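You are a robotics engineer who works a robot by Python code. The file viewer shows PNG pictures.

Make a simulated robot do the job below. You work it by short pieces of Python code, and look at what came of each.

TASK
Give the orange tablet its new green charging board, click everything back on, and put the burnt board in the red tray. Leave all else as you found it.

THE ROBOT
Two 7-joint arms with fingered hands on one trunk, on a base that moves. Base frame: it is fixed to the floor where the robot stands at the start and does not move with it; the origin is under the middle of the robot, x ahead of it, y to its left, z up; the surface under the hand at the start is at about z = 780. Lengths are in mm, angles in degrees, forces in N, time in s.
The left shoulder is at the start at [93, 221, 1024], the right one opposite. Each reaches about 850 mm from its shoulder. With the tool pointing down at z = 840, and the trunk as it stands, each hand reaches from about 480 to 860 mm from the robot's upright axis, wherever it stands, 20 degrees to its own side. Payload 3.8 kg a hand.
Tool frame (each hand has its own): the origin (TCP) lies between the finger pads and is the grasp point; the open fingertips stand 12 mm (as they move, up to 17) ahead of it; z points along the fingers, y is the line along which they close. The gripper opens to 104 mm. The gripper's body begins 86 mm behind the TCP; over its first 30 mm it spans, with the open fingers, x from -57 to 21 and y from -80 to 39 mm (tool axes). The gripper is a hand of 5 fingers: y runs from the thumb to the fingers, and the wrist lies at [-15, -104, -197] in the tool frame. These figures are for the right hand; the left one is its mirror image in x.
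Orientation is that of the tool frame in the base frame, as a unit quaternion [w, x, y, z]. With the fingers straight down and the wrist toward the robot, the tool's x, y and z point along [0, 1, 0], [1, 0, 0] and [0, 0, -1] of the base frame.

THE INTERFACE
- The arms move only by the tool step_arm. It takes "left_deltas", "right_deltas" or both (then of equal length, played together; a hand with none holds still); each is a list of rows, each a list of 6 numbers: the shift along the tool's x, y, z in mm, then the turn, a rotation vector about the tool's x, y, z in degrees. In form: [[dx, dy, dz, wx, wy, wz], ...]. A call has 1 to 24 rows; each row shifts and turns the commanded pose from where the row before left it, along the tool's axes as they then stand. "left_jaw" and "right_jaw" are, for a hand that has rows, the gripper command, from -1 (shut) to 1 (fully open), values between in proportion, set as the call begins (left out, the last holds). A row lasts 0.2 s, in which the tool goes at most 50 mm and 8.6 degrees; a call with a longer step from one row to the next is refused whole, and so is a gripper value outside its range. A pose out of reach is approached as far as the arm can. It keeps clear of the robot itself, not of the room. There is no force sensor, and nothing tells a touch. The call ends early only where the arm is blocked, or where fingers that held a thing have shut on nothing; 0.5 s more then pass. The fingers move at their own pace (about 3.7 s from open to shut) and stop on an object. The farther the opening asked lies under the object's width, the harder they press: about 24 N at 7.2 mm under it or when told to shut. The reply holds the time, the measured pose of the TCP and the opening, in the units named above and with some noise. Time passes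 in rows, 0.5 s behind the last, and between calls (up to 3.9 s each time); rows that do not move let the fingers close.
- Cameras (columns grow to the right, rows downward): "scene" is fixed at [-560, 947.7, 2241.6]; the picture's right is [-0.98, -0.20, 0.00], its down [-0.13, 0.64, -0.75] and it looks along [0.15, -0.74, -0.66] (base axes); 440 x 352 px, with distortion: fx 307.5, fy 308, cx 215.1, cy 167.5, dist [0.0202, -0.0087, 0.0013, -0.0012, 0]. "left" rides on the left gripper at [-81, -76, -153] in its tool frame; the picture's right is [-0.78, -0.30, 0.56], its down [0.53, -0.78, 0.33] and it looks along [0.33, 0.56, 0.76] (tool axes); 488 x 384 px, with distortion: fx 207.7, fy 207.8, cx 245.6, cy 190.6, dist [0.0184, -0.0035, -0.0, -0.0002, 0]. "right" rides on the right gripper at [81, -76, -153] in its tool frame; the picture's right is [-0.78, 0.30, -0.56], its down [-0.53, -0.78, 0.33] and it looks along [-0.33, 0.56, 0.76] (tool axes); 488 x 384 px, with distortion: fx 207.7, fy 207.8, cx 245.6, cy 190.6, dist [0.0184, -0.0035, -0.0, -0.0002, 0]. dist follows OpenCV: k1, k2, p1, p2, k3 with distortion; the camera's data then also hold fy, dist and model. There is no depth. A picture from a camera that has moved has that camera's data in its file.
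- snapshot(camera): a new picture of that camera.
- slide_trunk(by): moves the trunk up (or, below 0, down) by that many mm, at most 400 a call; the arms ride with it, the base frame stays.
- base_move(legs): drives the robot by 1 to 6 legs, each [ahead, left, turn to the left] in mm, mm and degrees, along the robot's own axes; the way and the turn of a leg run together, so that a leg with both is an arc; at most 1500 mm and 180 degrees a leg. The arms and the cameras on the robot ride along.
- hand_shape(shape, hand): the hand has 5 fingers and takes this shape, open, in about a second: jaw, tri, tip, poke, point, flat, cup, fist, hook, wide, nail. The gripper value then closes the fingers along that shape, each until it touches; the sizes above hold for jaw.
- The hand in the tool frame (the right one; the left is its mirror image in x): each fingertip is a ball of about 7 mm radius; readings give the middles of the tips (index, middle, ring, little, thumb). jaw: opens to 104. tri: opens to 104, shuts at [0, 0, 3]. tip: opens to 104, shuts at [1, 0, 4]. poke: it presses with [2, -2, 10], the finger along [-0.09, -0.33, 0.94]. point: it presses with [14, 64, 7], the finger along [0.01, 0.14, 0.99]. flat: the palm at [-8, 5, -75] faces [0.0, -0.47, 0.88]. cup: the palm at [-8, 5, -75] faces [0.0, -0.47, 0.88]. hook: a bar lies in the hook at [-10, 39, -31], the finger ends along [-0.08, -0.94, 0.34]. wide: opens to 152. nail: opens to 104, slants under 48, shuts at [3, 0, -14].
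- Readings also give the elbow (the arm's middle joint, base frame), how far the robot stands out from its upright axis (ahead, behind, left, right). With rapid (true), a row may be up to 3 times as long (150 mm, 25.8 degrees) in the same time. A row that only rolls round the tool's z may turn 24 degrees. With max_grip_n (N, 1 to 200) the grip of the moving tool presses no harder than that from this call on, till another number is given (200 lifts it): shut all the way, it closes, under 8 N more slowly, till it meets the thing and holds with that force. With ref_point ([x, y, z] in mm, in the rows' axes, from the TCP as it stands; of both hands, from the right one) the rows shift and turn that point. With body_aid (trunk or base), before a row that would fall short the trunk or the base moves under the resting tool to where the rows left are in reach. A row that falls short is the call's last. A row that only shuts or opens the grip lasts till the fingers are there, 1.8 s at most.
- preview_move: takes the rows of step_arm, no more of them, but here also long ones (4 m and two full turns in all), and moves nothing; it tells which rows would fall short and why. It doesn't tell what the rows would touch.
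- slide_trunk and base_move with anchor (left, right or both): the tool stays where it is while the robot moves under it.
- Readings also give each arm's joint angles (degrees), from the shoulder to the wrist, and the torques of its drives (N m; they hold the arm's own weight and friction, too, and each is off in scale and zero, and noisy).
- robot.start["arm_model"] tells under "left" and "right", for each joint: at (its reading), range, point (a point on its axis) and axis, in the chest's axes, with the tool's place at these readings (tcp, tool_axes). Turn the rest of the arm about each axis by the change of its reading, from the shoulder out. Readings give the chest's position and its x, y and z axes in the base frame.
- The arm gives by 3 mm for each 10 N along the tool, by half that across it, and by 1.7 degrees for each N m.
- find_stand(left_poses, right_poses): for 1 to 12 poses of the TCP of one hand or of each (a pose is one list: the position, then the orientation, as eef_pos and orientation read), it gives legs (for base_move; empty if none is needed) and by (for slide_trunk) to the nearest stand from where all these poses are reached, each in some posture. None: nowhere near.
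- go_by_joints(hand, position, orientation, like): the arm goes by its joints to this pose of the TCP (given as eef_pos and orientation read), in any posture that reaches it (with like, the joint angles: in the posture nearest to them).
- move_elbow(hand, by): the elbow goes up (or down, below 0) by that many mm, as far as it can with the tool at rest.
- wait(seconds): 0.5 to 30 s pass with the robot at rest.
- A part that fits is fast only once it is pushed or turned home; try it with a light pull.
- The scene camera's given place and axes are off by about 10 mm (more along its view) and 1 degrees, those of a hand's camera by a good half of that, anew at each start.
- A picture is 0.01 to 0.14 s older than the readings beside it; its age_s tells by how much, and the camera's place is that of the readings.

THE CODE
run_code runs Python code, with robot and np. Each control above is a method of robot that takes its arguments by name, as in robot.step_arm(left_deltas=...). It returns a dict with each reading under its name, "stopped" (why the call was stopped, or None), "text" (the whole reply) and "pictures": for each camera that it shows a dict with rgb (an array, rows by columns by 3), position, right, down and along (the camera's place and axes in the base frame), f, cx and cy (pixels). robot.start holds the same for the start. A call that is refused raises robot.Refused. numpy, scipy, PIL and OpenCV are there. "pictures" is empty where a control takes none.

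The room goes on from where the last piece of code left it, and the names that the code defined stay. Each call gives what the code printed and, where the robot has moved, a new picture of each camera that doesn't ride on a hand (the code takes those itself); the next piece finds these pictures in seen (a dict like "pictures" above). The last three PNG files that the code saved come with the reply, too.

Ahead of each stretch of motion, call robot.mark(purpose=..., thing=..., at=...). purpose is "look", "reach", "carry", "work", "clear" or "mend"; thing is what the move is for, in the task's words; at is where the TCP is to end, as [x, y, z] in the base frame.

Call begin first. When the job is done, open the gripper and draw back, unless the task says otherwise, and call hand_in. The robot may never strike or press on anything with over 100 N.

Request:
begin()

```text
The code runs in /workdir/runs/start0.
time: 0.0
left_eef_pos: [501.4, -14.7, 1013.4]
left_orientation: [0.0, 0.707, 0.707, 0.0]
left_finger_gap: 103.8
left_shape: jaw
left_fingertips: [[-5.6, 58.1, 3.5], [11.6, 58.4, 3.5], [28.2, 59.4, 0.0], [43.0, 57.3, -18.8], [-0.4, -59.3, 2.0]]
left_joint angles: [107.4, 16.8, -58.3, 106.3, 58.7, -115.2, 72.4]
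left_joint torques: [13.93, -0.53, 7.15, -0.05, -0.69, 0.29, -0.08]
left_elbow: [379.0, 281.3, 1040.2]
right_eef_pos: [402.7, -441.0, 950.8]
right_orientation: [0.0, 0.707, 0.707, 0.001]
right_finger_gap: 103.7
right_shape: jaw
right_fingertips: [[6.2, 58.1, 2.7], [-11.3, 59.4, 4.3], [-27.9, 59.1, -0.6], [-43.0, 57.0, -18.4], [-0.2, -58.9, 1.8]]
right_joint angles: [5.7, 60.2, 55.7, 126.2, 76.1, -103.9, 10.7]
right_joint torques: [3.97, 8.79, 4.38, 1.04, -0.05, 0.64, 0.02]
right_elbow: [84.8, -486.0, 897.8]
trunk travel left (down, up): [-118.0, 338.0]
robot x, y, heading: [-2.6, 3.4, -0.1]
stands out: [578.0, 319.0, 347.0, 552.0]
chest position: [55.3, 0.1, 1035.7]
chest axes: [[0.9559, 0.0, -0.2936], [0.0, 1.0, 0.0001], [0.2936, -0.0001, 0.9559]]
at 0 s; pictures: scene
```

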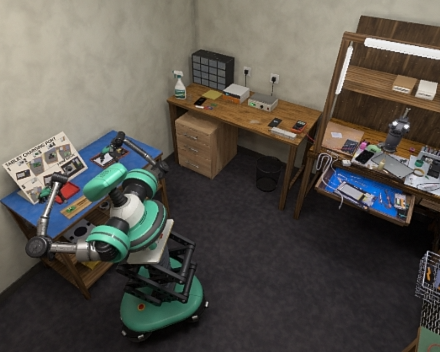

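```python
from PIL import Image
import cv2
print(robot.start.keys())
def save(p,name,s=2):
    im=Image.fromarray(p['rgb'])
    im=im.resize((im.width*s,im.height*s),Image.LANCZOS); im.save(name)
P={}
for c in ['scene','left','right']:
    r=robot.snapshot(camera=c)
    P[c]=r['pictures'][c]
    print({k:v for k,v in P[c].items() if k!='rgb'})
    save(P[c],c+'.png',3 if c=='scene' else 2)
print(robot.start['arm_model'])
```

```text
dict_keys(['stopped', 'text', 'time', 'left_eef_pos', 'left_orientation', 'left_finger_gap', 'left_shape', 'left_fingertips', 'left_joint angles', 'left_joint torques', 'left_elbow', 'right_eef_pos', 'right_orientation', 'right_finger_gap', 'right_shape', 'right_fingertips', 'right_joint angles', 'right_joint torques', 'right_elbow', 'trunk travel left (down, up)', 'robot x, y, heading', 'stands out', 'chest position', 'chest axes', 'pictures', 'arm_model'])
{'position': array([-560. ,  947.7, 2241.6]), 'right': array([-0.9792, -0.2031,  0.    ]), 'down': array([-0.1336,  0.644 , -0.7533]), 'along': array([ 0.153 , -0.7376, -0.6577]), 'f': 307.5, 'cx': 215.1, 'cy': 167.5, 'fy': 308.0, 'dist': array([ 0.0202, -0.0087,  0.0013, -0.0012,  0.    ]), 'model': 'radial', 'age_s': 0.034}
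{'position': array([ 425.7,  -96.1, 1167.4]), 'right': array([-0.2962, -0.7758, -0.5572]), 'down': array([-0.7774,  0.5347, -0.3312]), 'along': array([ 0.5548,  0.3351, -0.7614]), 'f': 207.7, 'cx': 245.6, 'cy': 190.6, 'fy': 207.8, 'dist': array([ 0.0184, -0.0035, -0.    , -0.0002,  0.    ]), 'model': 'radial', 'age_s': 0.045}
{'position': array([ 324.8, -359.6, 1104.7]), 'right': array([ 0.2966, -0.7773,  0.5547]), 'down': array([-0.7769, -0.5342, -0.3331]), 'along': array([ 0.5554, -0.3321, -0.7624]), 'f': 207.7, 'cx': 245.6, 'cy': 190.6, 'fy': 207.8, 'dist': array([ 0.0184, -0.0035, -0.    , -0.0002,  0.    ]), 'model': 'radial', 'age_s': 0.037}
{'left': {'at': [107.4, 16.78, -58.26, 106.34, 58.67, -115.17, 72.37], 'range': [[-66.0, 170.0], [-23.0, 147.0], [-147.0, 147.0], [2.0, 144.0], [-164.0, 164.0], [-115.0, 115.0], [-172.0, 172.0]], 'point': [[39.6, 152.2, 0.2], [39.6, 221.2, 0.2], [119.7, 246.5, 25.3], [308.7, 281.5, 100.9], [316.0, 192.4, 163.3], [275.1, 0.0, 268.5], [319.7, 0.0, 236.2]], 'axis': [[0.0, -1.0, 0.0001], [-0.2994, 0.0001, 0.9541], [-0.9135, -0.2888, -0.2866], [0.3995, -0.5037, -0.7659], [0.1832, 0.8625, -0.4716], [-0.5594, -0.303, -0.7715], [-0.8095, -0.0001, 0.5871]], 'slides': [False, False, False, False, False, False, False], 'tcp': [432.8, -15.0, 110.5], 'tool_axes': [[-0.0001, 1.0, -0.0001], [0.956, 0.0002, 0.2932], [0.2932, 0.0, -0.956]]}, 'right': {'at': [5.74, 60.19, 55.71, 126.17, 76.06, -103.9, 10.72], 'range': [[-66.0, 170.0], [-23.0, 147.0], [-147.0, 147.0], [2.0, 144.0], [-164.0, 164.0], [-115.0, 115.0], [-172.0, 172.0]], 'point': [[39.6, -152.0, 0.2], [39.6, -221.0, 0.2], [44.0, -297.0, -43.1], [68.6, -486.5, -121.4], [116.7, -495.5, -23.9], [198.1, -455.2, 179.7], [242.6, -455.2, 147.5]], 'axis': [[0.0, -1.0, 0.0001], [-0.995, 0.0, -0.1003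], [0.0498, -0.8677, -0.4945], [-0.871, -0.28, 0.4036], [0.3651, 0.1806, 0.9133], [0.1091, -0.9825, 0.1507], [0.8098, -0.0001, -0.5867]], 'slides': [False, False, False, False, False, False, False], 'tcp': [355.9, -440.2, 21.9], 'tool_axes': [[0.0001, 1.0, -0.0001], [0.9559, 0.0, 0.2936], [0.2936, -0.0001, -0.9559]]}}
at 0 s; pictures: scene.png, left.png, right.png
```

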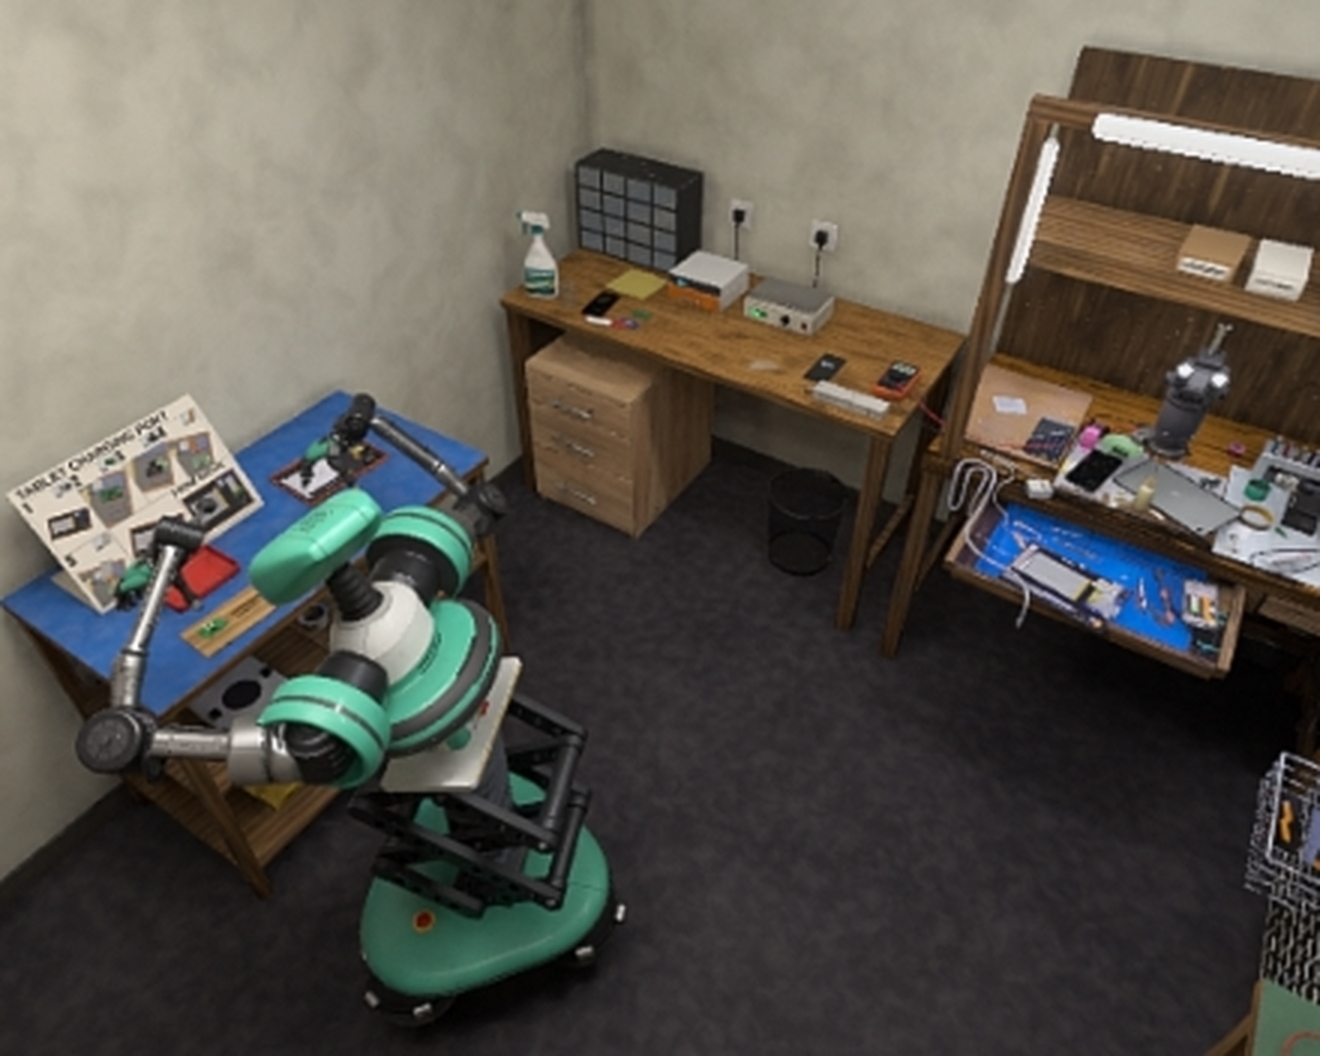

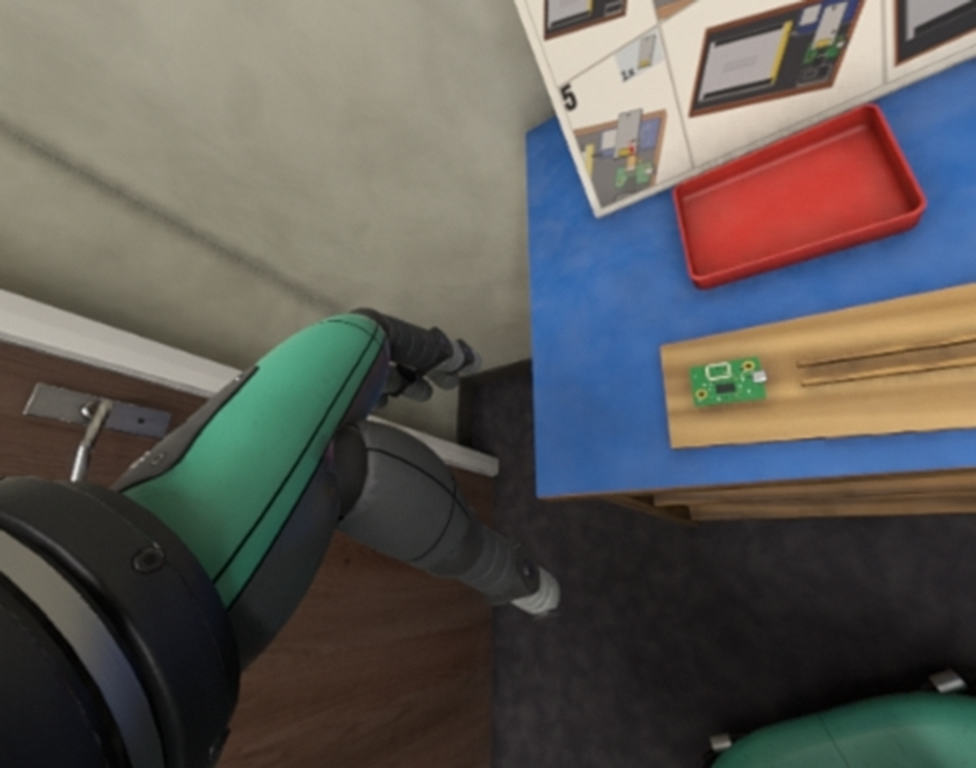

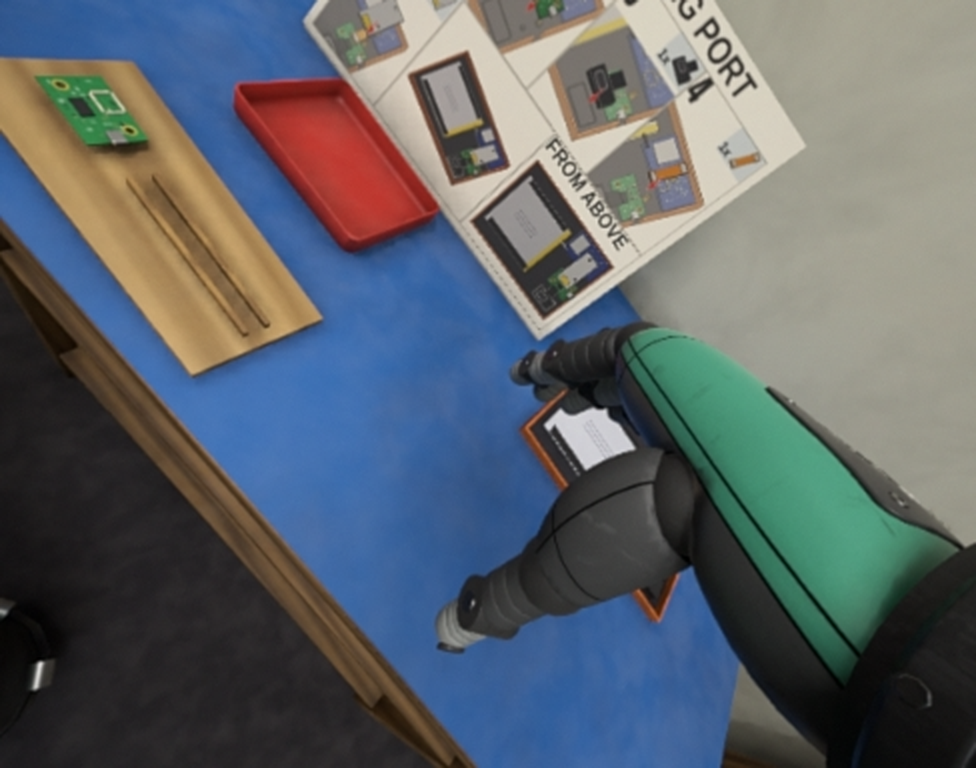

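```python
from scipy.spatial.transform import Rotation as Rot
def snap(c,n=6):
    acc=None
    for i in range(n):
        p=robot.snapshot(camera=c)['pictures'][c]
        acc=p['rgb'].astype(np.float32) if acc is None else acc+p['rgb']
    p=dict(p); p['rgbf']=acc/n; p['rgb']=np.clip(acc/n+.5,0,255).astype(np.uint8)
    return p
def Kof(p): return np.array([[p['f'],0,p['cx']],[0,p['fy'],p['cy']],[0,0,1.]])
def Rof(p): return np.array([p['right'],p['down'],p['along']])
def ray(p,uv):
    u=cv2.undistortPoints(np.array(uv,float).reshape(-1,1,2),Kof(p),np.array(p['dist'])).reshape(-1,2)
    d=np.c_[u,np.ones(len(u))]@Rof(p)
    return d/np.linalg.norm(d,axis=1)[:,None]
def onz(p,uv,z):
    d=ray(p,uv); t=(z-p['position'][2])/d[:,2]
    return p['position']+d*t[:,None]
def proj(p,X):
    X=np.array(X,float).reshape(-1,3)
    c=(X-p['position'])@Rof(p).T
    x=c[:,0]/c[:,2]; y=c[:,1]/c[:,2]; k1,k2,p1,p2,k3=p['dist']
    r2=x*x+y*y; s=1+k1*r2+k2*r2**2+k3*r2**3
    xd=x*s+2*p1*x*y+p2*(r2+2*x*x); yd=y*s+p1*(r2+2*y*y)+2*p2*x*y
    uv=np.c_[p['f']*xd+p['cx'],p['fy']*yd+p['cy']]
    uv[(c[:,2]<=0)|(r2>4)]=-1000
    return uv
def rect(p,o,ex,ey,w,h,s):
    # o: top-left, ex: right, ey: down ; s px/mm
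    j,i=np.meshgrid(np.arange(int(w*s)),np.arange(int(h*s)))
    X=np.array(o)+j.reshape(-1,1)/s*np.array(ex)+i.reshape(-1,1)/s*np.array(ey)
    uv=proj(p,X).astype(np.float32).reshape(j.shape+(2,))
    return cv2.remap(p['rgb'],uv[...,0],uv[...,1],cv2.INTER_CUBIC)
def top(p,x0,x1,y0,y1,z,s,grid=None):
    im=rect(p,[x1,y1,z],[0,-1,0],[-1,0,0],y1-y0,x1-x0,s).copy()
    if grid:
        for x in np.arange(np.ceil(x0/grid)*grid,x1,grid):
            v=int((x1-x)*s); cv2.line(im,(0,v),(12,v),(255,255,0),1); cv2.putText(im,'%d'%x,(14,v+4),0,.4,(255,255,0),1)
        for y in np.arange(np.ceil(y0/grid)*grid,y1,grid):
            u=int((y1-y)*s); cv2.line(im,(u,0),(u,12),(255,255,0),1); cv2.putText(im,'%d'%y,(u-14,24),0,.4,(255,255,0),1)
        for x in np.arange(np.ceil(x0/grid)*grid,x1,grid):
            for y in np.arange(np.ceil(y0/grid)*grid,y1,grid):
                cv2.circle(im,(int((y1-y)*s),int((x1-x)*s)),1,(255,255,0),-1)
    return im
def tri(ps,uvs):
    A=np.zeros((3,3));b=np.zeros(3);L=[]
    for p,uv in zip(ps,uvs):
        d=ray(p,uv)[0]; M=np.eye(3)-np.outer(d,d); A+=M; b+=M@p['position'];L.append((M,p['position']))
    X=np.linalg.solve(A,b)
    return X,[float(np.linalg.norm(M@(X-o))) for M,o in L]
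def sv(a,n): Image.fromarray(a).save(n)
def crop(p,u0,v0,u1,v1,s,name):
    im=Image.fromarray(p['rgb'][v0:v1,u0:u1]); im.resize((im.width*s,im.height*s),Image.BICUBIC).save(name)
S0=snap('scene',10);L0=snap('left',10);R0=snap('right',10)
print(robot.snapshot(camera='left')['text'])
# poster corner BL, board corners, pad corners
print(tri([L0,R0],[(597/2,217/2),(304/2,23/2)]))
print(tri([L0,R0,S0],[(597/2,217/2),(304/2,23/2),(101/3,614/3)]))
print(tri([R0,S0],[(538/2,340/2),(264/3,503/3)]))
print(tri([R0,S0],[(805/2,146/2),(188/3,394/3)]))
print('pad',tri([L0,R0],[(661/2,346/2),(135/2,62/2)]))
print('hole',tri([L0,R0],[(701/2,394/2),(60/2,85/2)]))
print('hole',tri([L0,R0],[(748/2,366/2),(128/2,130/2)]))
crop(S0,0,120,140,230,8,'a.png')
sv(top(R0,250,800,-650,100,780,1.5,50),'b.png')
sv(top(L0,250,800,-650,100,780,1.5,50),'c.png')
```

```text
taken
(array([ 845.27995975, -134.88544732,  755.6013267 ]), [0.5795388785308938, 0.579538878530798])
(array([ 852.73671889, -133.19533214,  750.85984304]), [3.118398253118344, 1.1825011567832209, 2.404717288676934])
(array([ 746.11159834, -591.07363206,  688.83967591]), [4.477231157257799, 4.477231157257708])
(array([ 837.49858402, -602.6073723 , 1025.5091905 ]), [18.6728980737676, 18.672898073767737])
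pad (array([ 635.37603288, -107.08778937,  764.1617264 ]), [0.10280339225126295, 0.10280339225121254])
hole (array([ 566.20050193, -109.79815543,  775.78129359]), [1.7591553806363418, 1.7591553806363291])
hole (array([ 567.87836669, -153.07856672,  775.45150759]), [1.8498096752489264, 1.8498096752486965])
at 0 s; pictures: a.png, b.png, c.png
```

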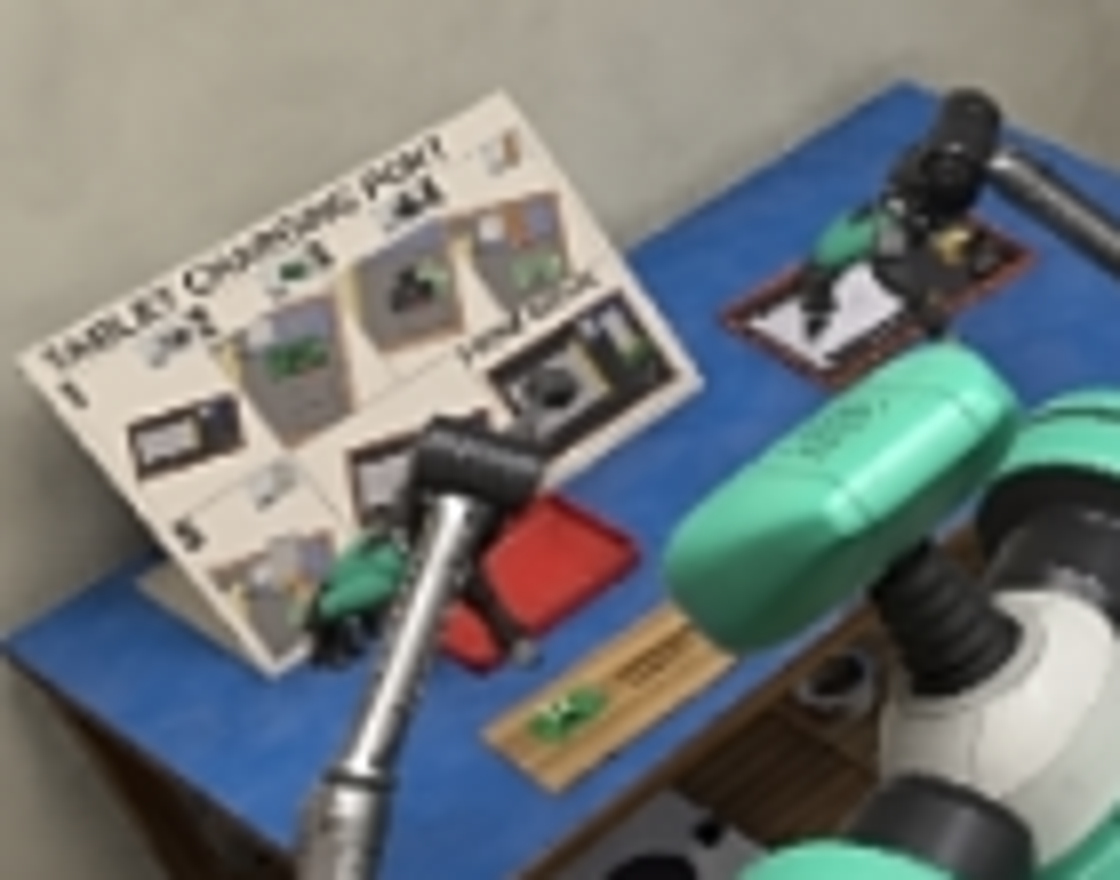

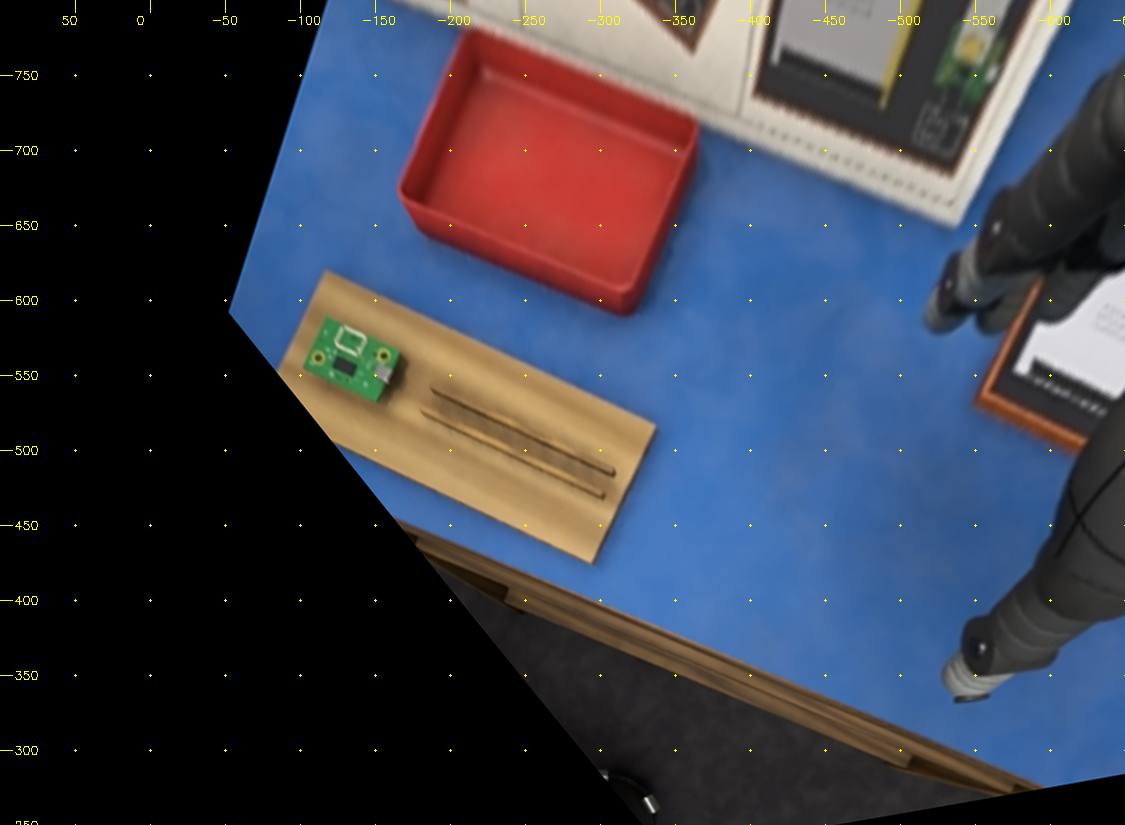

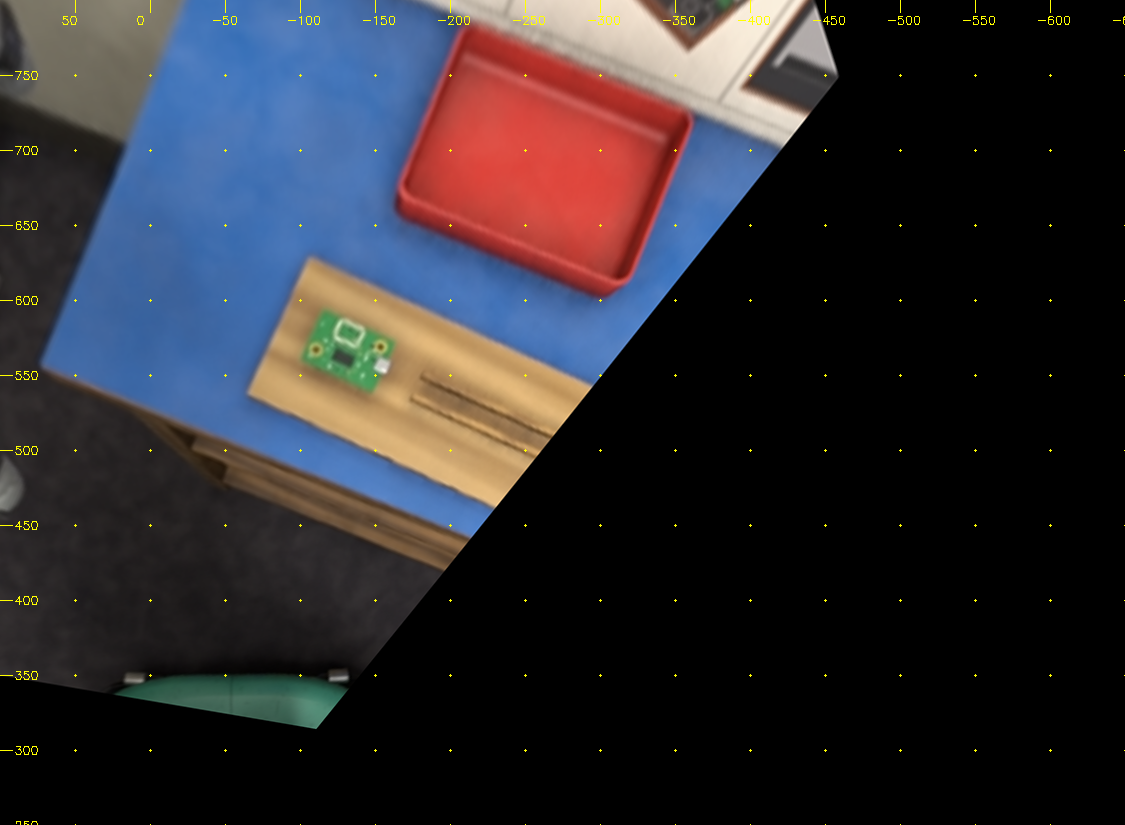

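```python
BL=onz(R0,(152,11.5),762)[0];BR=onz(R0,(269,170),762)[0]
ex=(BR-BL);W=np.linalg.norm(ex);ex/=W
d=ray(R0,(402.5,73))[0];t=((BR-R0['position'])@ex)/(d@ex);TR=R0['position']+t*d
ey=BR-TR;H=np.linalg.norm(ey);ey/=H
print(BL,BR,TR,W,H,ex,ey)
po=BL-ey*H
sv(rect(R0,po-10*ex-10*ey,ex,ey,W+20,H+20,3),'a.png')
sv(rect(L0,po-10*ex-10*ey,ex,ey,W+20,H+20,3),'b.png')
src=np.float32([[17,357],[502,90],[705,383],[272,681]])/8+np.float32([0,120])-.5+1/16
M=cv2.getPerspectiveTransform(src.astype(np.float32),np.float32([[0,0],[W*2.5,0],[W*2.5,H*2.5],[0,H*2.5]]))
sv(cv2.warpPerspective(S0['rgb'],M,(int(W*2.5),int(H*2.5)),flags=cv2.INTER_CUBIC),'c.png')
```

```text
[ 836.66445252 -138.98752319  762.        ] [ 666.92257904 -548.03443985  762.        ] [ 831.30693199 -616.24888398 1036.67727558] 442.867568965849 327.2965499436077 [-0.38327908 -0.92363258  0.        ] [-0.50224896  0.20841785 -0.83923059]
at 0 s; pictures: a.png, b.png, c.png
```

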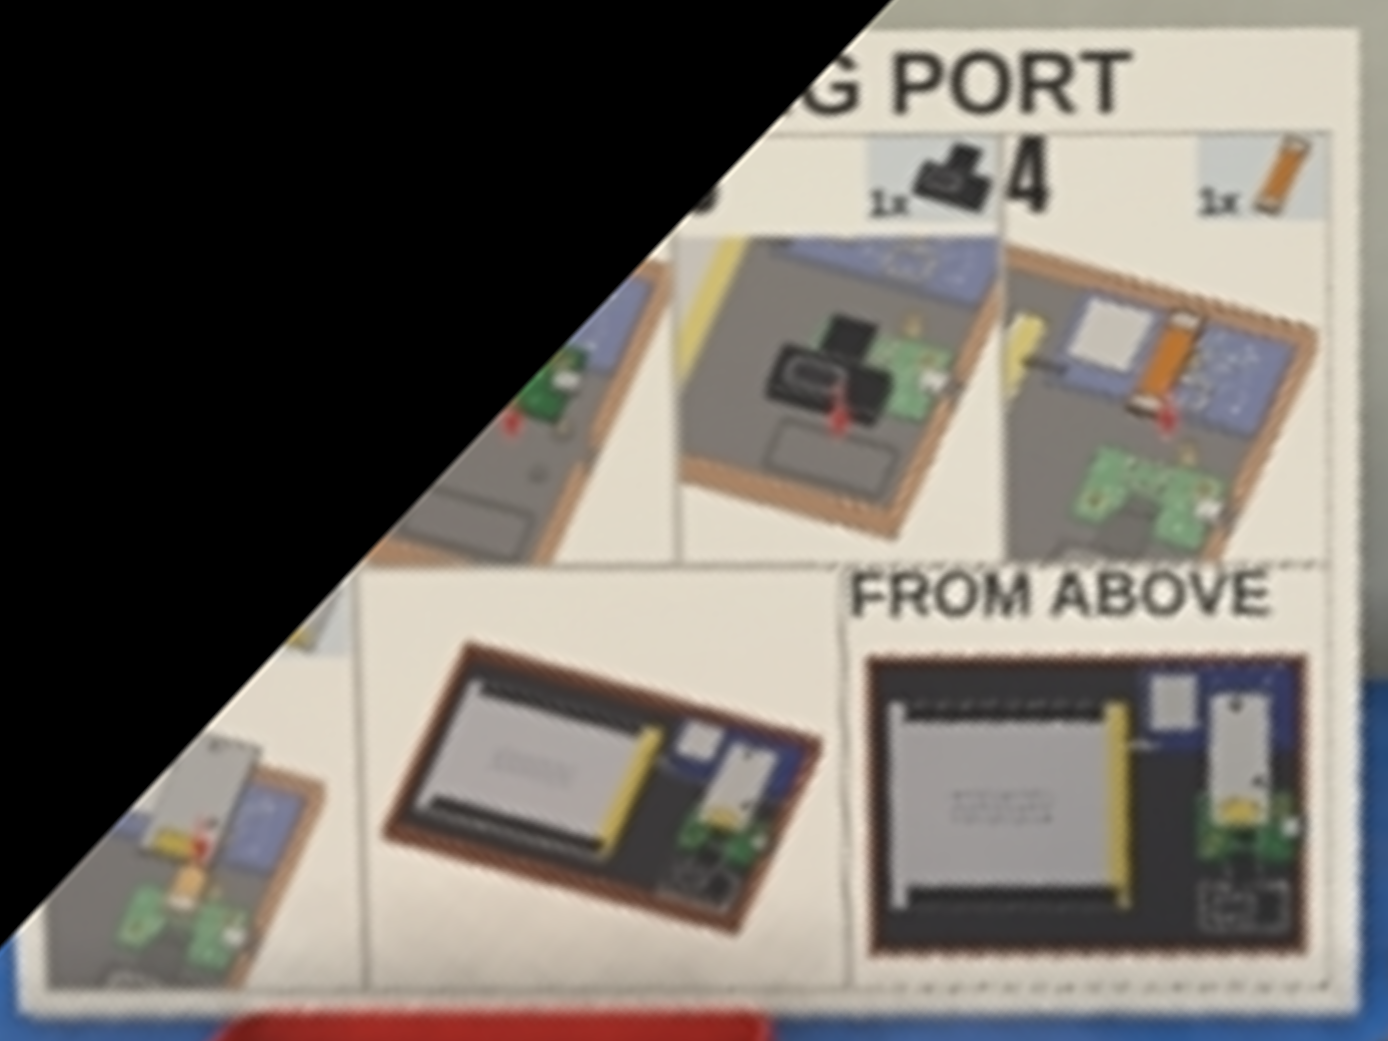

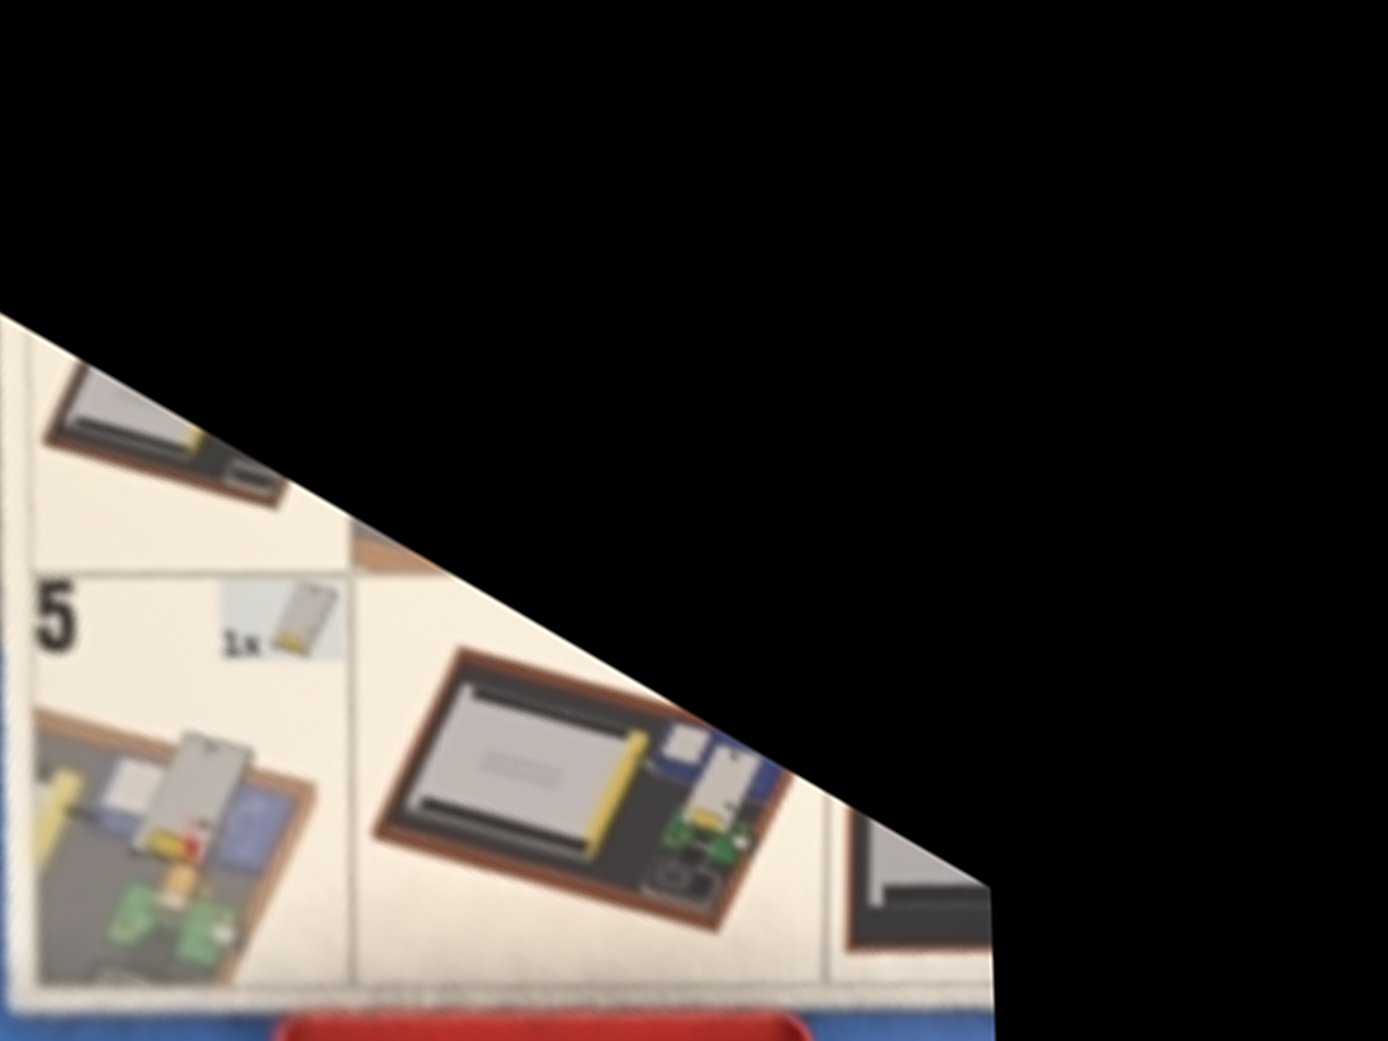

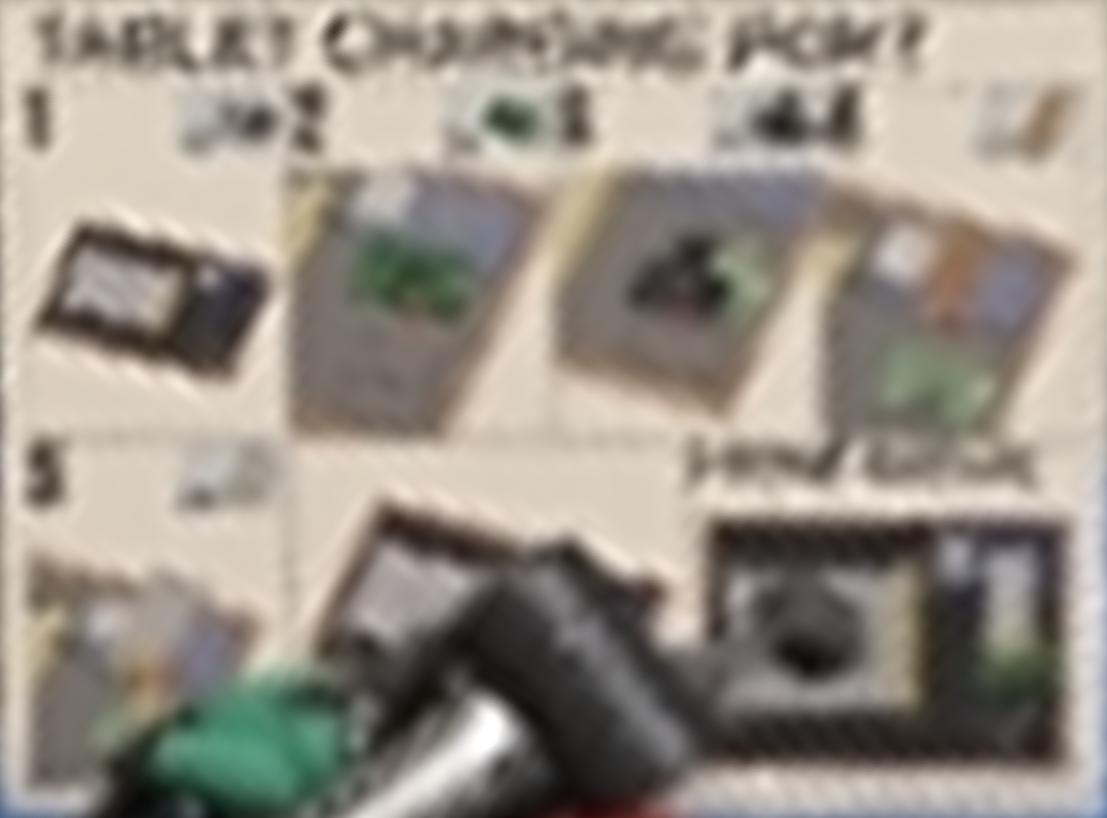

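```python
crop(R0,0,15,170,195,7,'a.png')
crop(L0,320,135,488,235,8,'b.png')
crop(S0,80,135,140,175,18,'c.png')
TH=np.radians(-22.5)
RT=Rot.from_euler('z',TH).as_matrix()
def toT(X): return np.array(X)@RT
def fromT(X): return np.array(X)@RT.T
np.set_printoptions(precision=2,suppress=True,linewidth=160)
print('tablet',toT(onz(R0,[(521/2,429/2),(658/2,620/2)],772)))
print('tablet S',toT(onz(S0,np.array([(720,320),(835,392),(1035,258),(975,212)])/8+[0,120],772)))
print('pad S',toT(onz(S0,np.array([(482,737),(553,793)])/8+[0,120],764)))
print('pad L',toT(onz(L0,np.array([(661,346),(672,448)])/2,764)))
print('pad R',toT(onz(R0,np.array([(135,62),(322,319),(193,375)])/2,764)))
print('edge L',toT(onz(L0,np.array([(538,497),(970,468),(527,133)])/2,762)))
print('edge R',toT(onz(R0,np.array([(2,217),(470,765)])/2,762)))
print('tray',toT(onz(R0,np.array([(235,85),(345,78),(440,212),(347,245)])/2,785)))
print('rails',toT(onz(R0,np.array([(128,178),(153,176),(245,333),(268,325)])/2,770)))
```

```text
tablet [[ 709.73 -307.87  772.  ]
 [ 699.43 -565.56  772.  ]]
tablet S [[ 884.56 -277.71  772.  ]
 [ 716.92 -269.12  772.  ]
 [ 711.57 -507.59  772.  ]
 [ 813.65 -526.18  772.  ]]
pad S [[632.53 152.73 764.  ]
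 [539.25 156.83 764.  ]]
pad L [[628.19 144.24 764.  ]
 [524.27 147.97 764.  ]]
pad R [[ 627.96  144.34  764.  ]
 [ 613.81 -110.18  764.  ]
 [ 509.   -105.13  764.  ]]
edge L [[ 487.69  287.92  762.  ]
 [ 491.49  -30.81  762.  ]
 [1048.25  295.23  762.  ]]
edge R [[ 485.97   36.9   762.  ]
 [ 482.65 -453.83  762.  ]]
tray [[679.05  98.49 785.  ]
 [800.67  99.31 785.  ]
 [795.54 -69.58 785.  ]
 [668.44 -66.94 785.  ]]
rails [[560.23  42.38 770.  ]
 [575.78  40.59 770.  ]
 [553.28 -95.51 770.  ]
 [571.01 -97.3  770.  ]]
at 0 s; pictures: a.png, b.png, c.png
```

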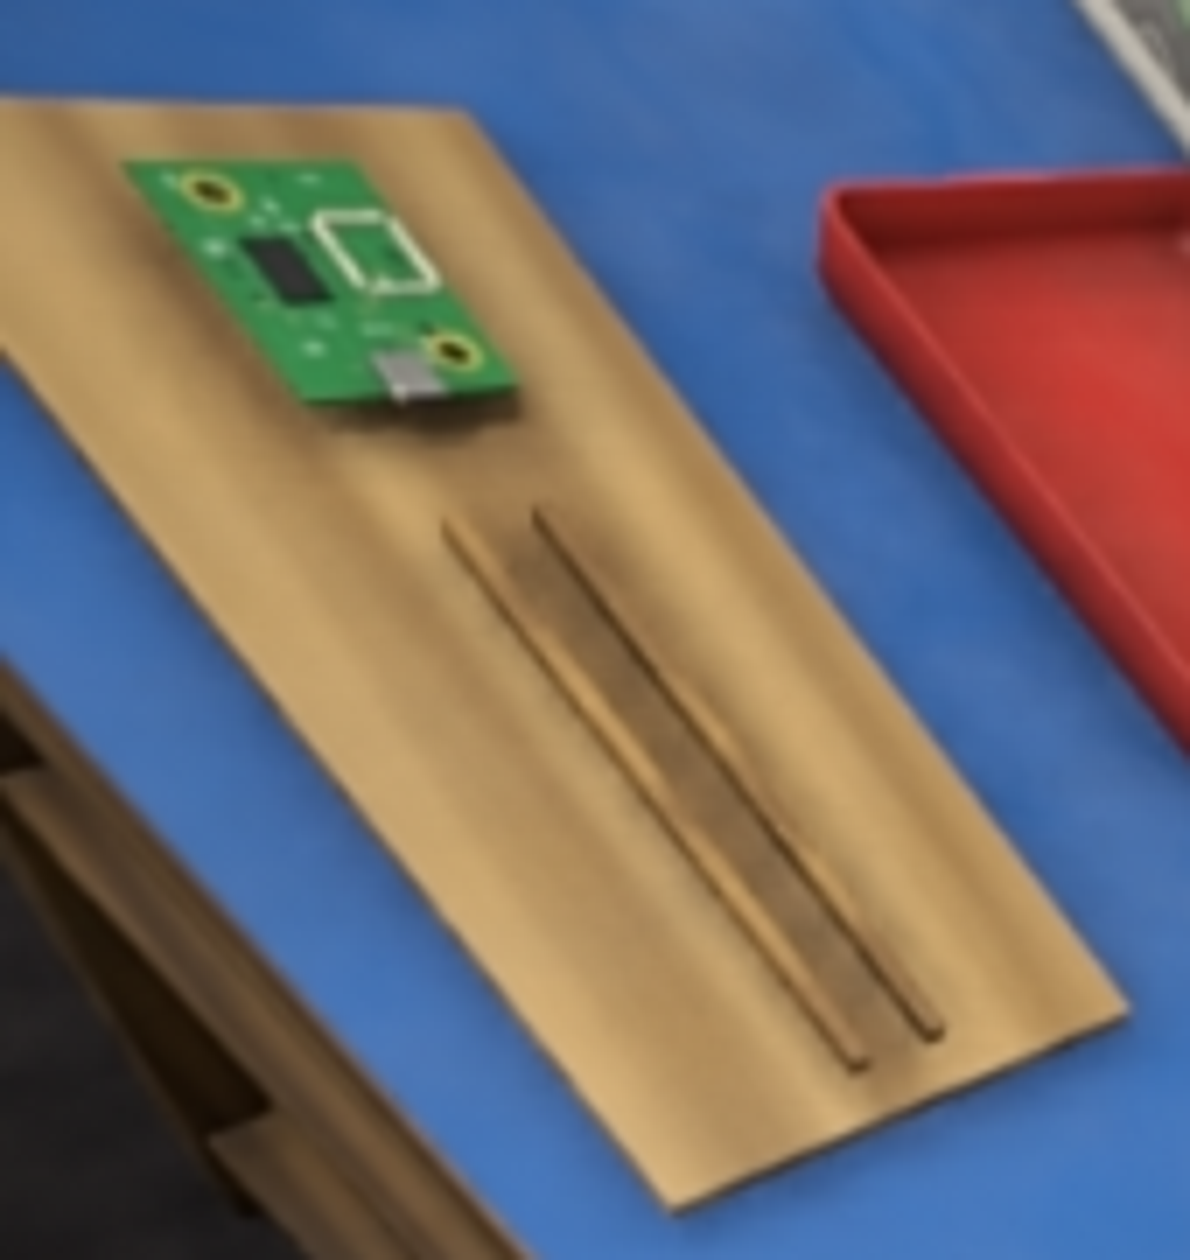

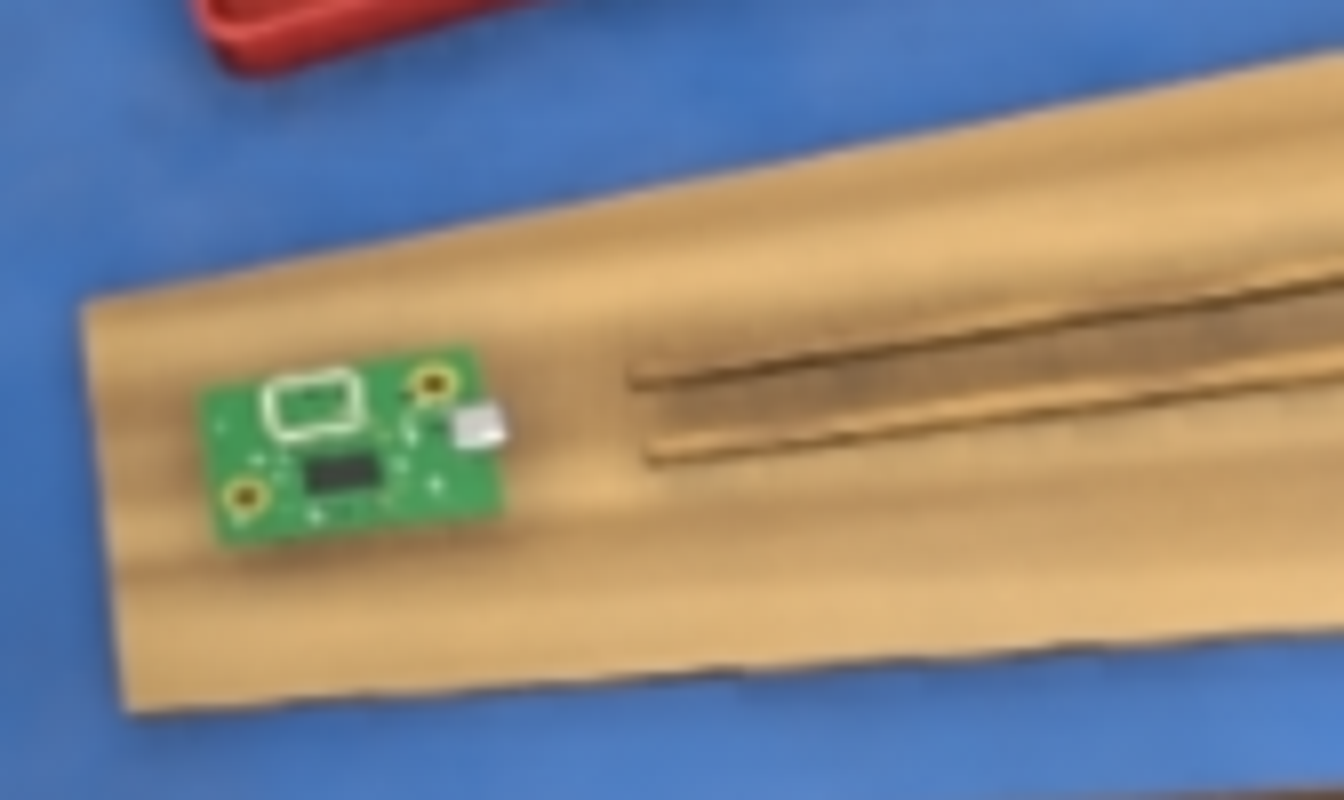

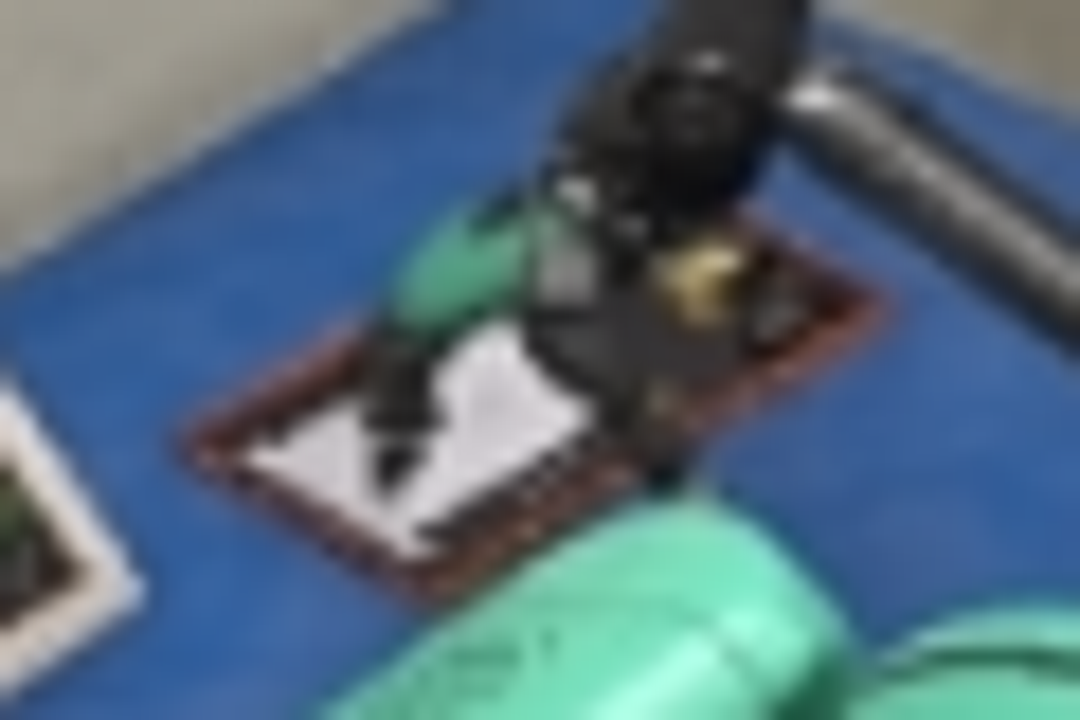

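```python
from scipy.optimize import least_squares
AM=robot.start['arm_model']
def fk(hand,q):
    m=AM[hand]; R=np.eye(3); t=np.zeros(3); pts=[]
    for i in range(7):
        a=np.array(m['axis'][i]);a/=np.linalg.norm(a); p=np.array(m['point'][i])
        pts.append(R@p+t)
        Ri=Rot.from_rotvec(a*np.radians(q[i]-m['at'][i])).as_matrix()
        t=R@(p-Ri@p)+t; R=R@Ri
    return R@np.array(m['tcp'])+t, R@np.array(m['tool_axes']).T, pts
def Rdown(psi):
    c,s=np.cos(np.radians(psi)),np.sin(np.radians(psi))
    y=np.array([c,s,0]);z=np.array([0,0,-1.]);return np.c_[np.cross(y,z),y,z]
def quat(R): q=Rot.from_matrix(R).as_quat(); return [q[3],q[0],q[1],q[2]]
def q2R(q): return Rot.from_quat([q[1],q[2],q[3],q[0]]).as_matrix()
CP=np.array(robot.start['chest position']);CR=np.array(robot.start['chest axes']).T
def ik(hand,p,R,q0=None,dz=0):
    m=AM[hand]; lo,hi=np.array(m['range']).T
    pc=CR.T@(np.array(p)-CP-[0,0,dz]);Rc=CR.T@R
    if q0 is None: q0=np.clip(m['at'],lo+1,hi-1)
    def f(q):
        a,b,_=fk(hand,q)
        return np.r_[a-pc,300*Rot.from_matrix(b@Rc.T).as_rotvec(),1.0*((q-(lo+hi)/2)/((hi-lo)/2))**3]
    s=least_squares(f,q0,bounds=(lo,hi),max_nfev=60)
    return s.x,np.linalg.norm(s.fun[:6])
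tg={'cover':([815,-527,780],88),'spk':([729,-527,775],88),'brd':([774,-527,775],-2),'coverup':([815,-527,860],88),'rail0':([567,25,780],88),'rail1':([562,-80,780],88),'railup':([567,25,860],88),'new':([574,96,780],-2),'tray':([735,0,790],45)}
for st in [(90,-250,0),(90,-200,0),(90,-150,0),(90,-250,10),(90,-150,-10)]:
    print(st)
    Rb=Rot.from_euler('z',st[2],degrees=True).as_matrix()
    for k,(p,ps) in tg.items():
        q,e=ik('right',Rb.T@(np.array(p)-[st[0],st[1],0]),Rdown(ps-st[2]))
        print('  ',k,q.round(0),round(e,1))
print(robot.find_stand(right_poses=[list(fromT(p))+quat(Rdown(ps-22.5)) for p,ps in tg.values()])['text'])
```

```text
(90, -250, 0)
   cover [ 99.  19. -50.  11.  89. -90. -98.] 33.6
   spk [ 89.  42. -63.  53. 107. -87. -81.] 0.0
   brd [-48. 134.  45.  86.  79. -37.  52.] 0.0
   coverup [105.  18. -38.  11.  76. -97. -94.] 33.1
   rail0 [ 95. -11. -83.  64.  85. -57. -17.] 0.0
   rail1 [ 90.  10. -79.  89.  81. -61. -14.] 0.0
   railup [105. -11. -81.  64.  93. -61. -15.] 0.0
   new [ 97. -23. -90.  67.  42. -84.  93.] 69.5
   tray [103. -23. -90.  29.  81. -50.   9.] 7.3
(90, -200, 0)
   cover [  98.   22.  -39.   11.   78.  -93. -101.] 44.8
   spk [ 91.  42. -64.  43. 108. -91. -89.] 0.0
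   brd [ 77.  54. -56.  83.  55. -64.  28.] 0.0
   coverup [106.  22. -39.  11.  77. -99. -97.] 44.4
   rail0 [ 93.  -1. -81.  76.  83. -59. -15.] 0.0
   rail1 [ 88.  19. -76.  96.  82. -63. -16.] 0.0
   railup [103.  -1. -79.  77.  91. -63. -13.] 0.0
   new [ 97. -23. -90.  67.  43. -88.  92.] 29.3
   tray [ 98. -11. -81.  46.  69. -55.  13.] 0.0
(90, -150, 0)
   cover [  98.   26.  -36.   11.   74.  -94. -105.] 58.6
   spk [  95.   37.  -63.   26.  104.  -97. -100.] 0.0
   brd [ 75.  56. -52.  79.  59. -62.  20.] 0.0
   coverup [ 105.   26.  -36.   11.   73. -100. -101.] 58.3
   rail0 [ 90.   9. -79.  86.  82. -61. -15.] 0.0
   rail1 [ 86.  28. -74. 103.  84. -64. -19.] 0.0
   railup [100.   9. -77.  87.  90. -65. -12.] 0.0
   new [-66. 147.  78. 125.  50. -62. 103.] 220.0
   tray [ 96.   1. -79.  60.  66. -58.  15.] 0.0
(90, -250, 10)
   cover [ 98.  31. -50.  11.  90. -94. -99.] 9.3
   spk [ 76.  59. -50.  66. 107. -87. -77.] 0.0
   brd [ 64.  67. -45.  96.  53. -65.  38.] 0.0
   coverup [ 106.   31.  -42.   11.   80. -101.  -95.] 8.6
   rail0 [ 92.   5. -79.  78.  78. -59.  -8.] 0.0
   rail1 [ 87.  25. -75. 100.  77. -62.  -8.] 0.0
   railup [102.   5. -78.  79.  86. -63.  -6.] 0.0
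   new [-66. 147.  78. 120.  51. -63. 107.] 246.8
   tray [-66. 147.  76.  98.  66. -37.  45.] 140.9
(90, -150, -10)
   cover [  99.   13.  -36.   11.   73.  -90. -103.] 84.6
   spk [  98.   16.  -36.   11.   73.  -98. -105.] 20.8
   brd [-58. 143.  54.  67.  97. -36.  24.] 0.0
   coverup [ 106.   14.  -38.   11.   75.  -95. -100.] 84.3
   rail0 [ 93.  -6. -82.  73.  88. -60. -23.] 0.0
   rail1 [ 87.  12. -75.  91.  85. -66. -25.] 0.0
   railup [103.  -6. -80.  74.  96. -64. -21.] 0.0
   new [ 95. -23. -90.  74.  41. -86.  89.] 38.2
   tray [ 99. -21. -83.  36.  77. -53.   1.] 0.0
legs: [[75.0, -300.0, 0.0], [0.0, 0.0, 15.0]]
by: 0.0
at 0 s; pictures: scene
```

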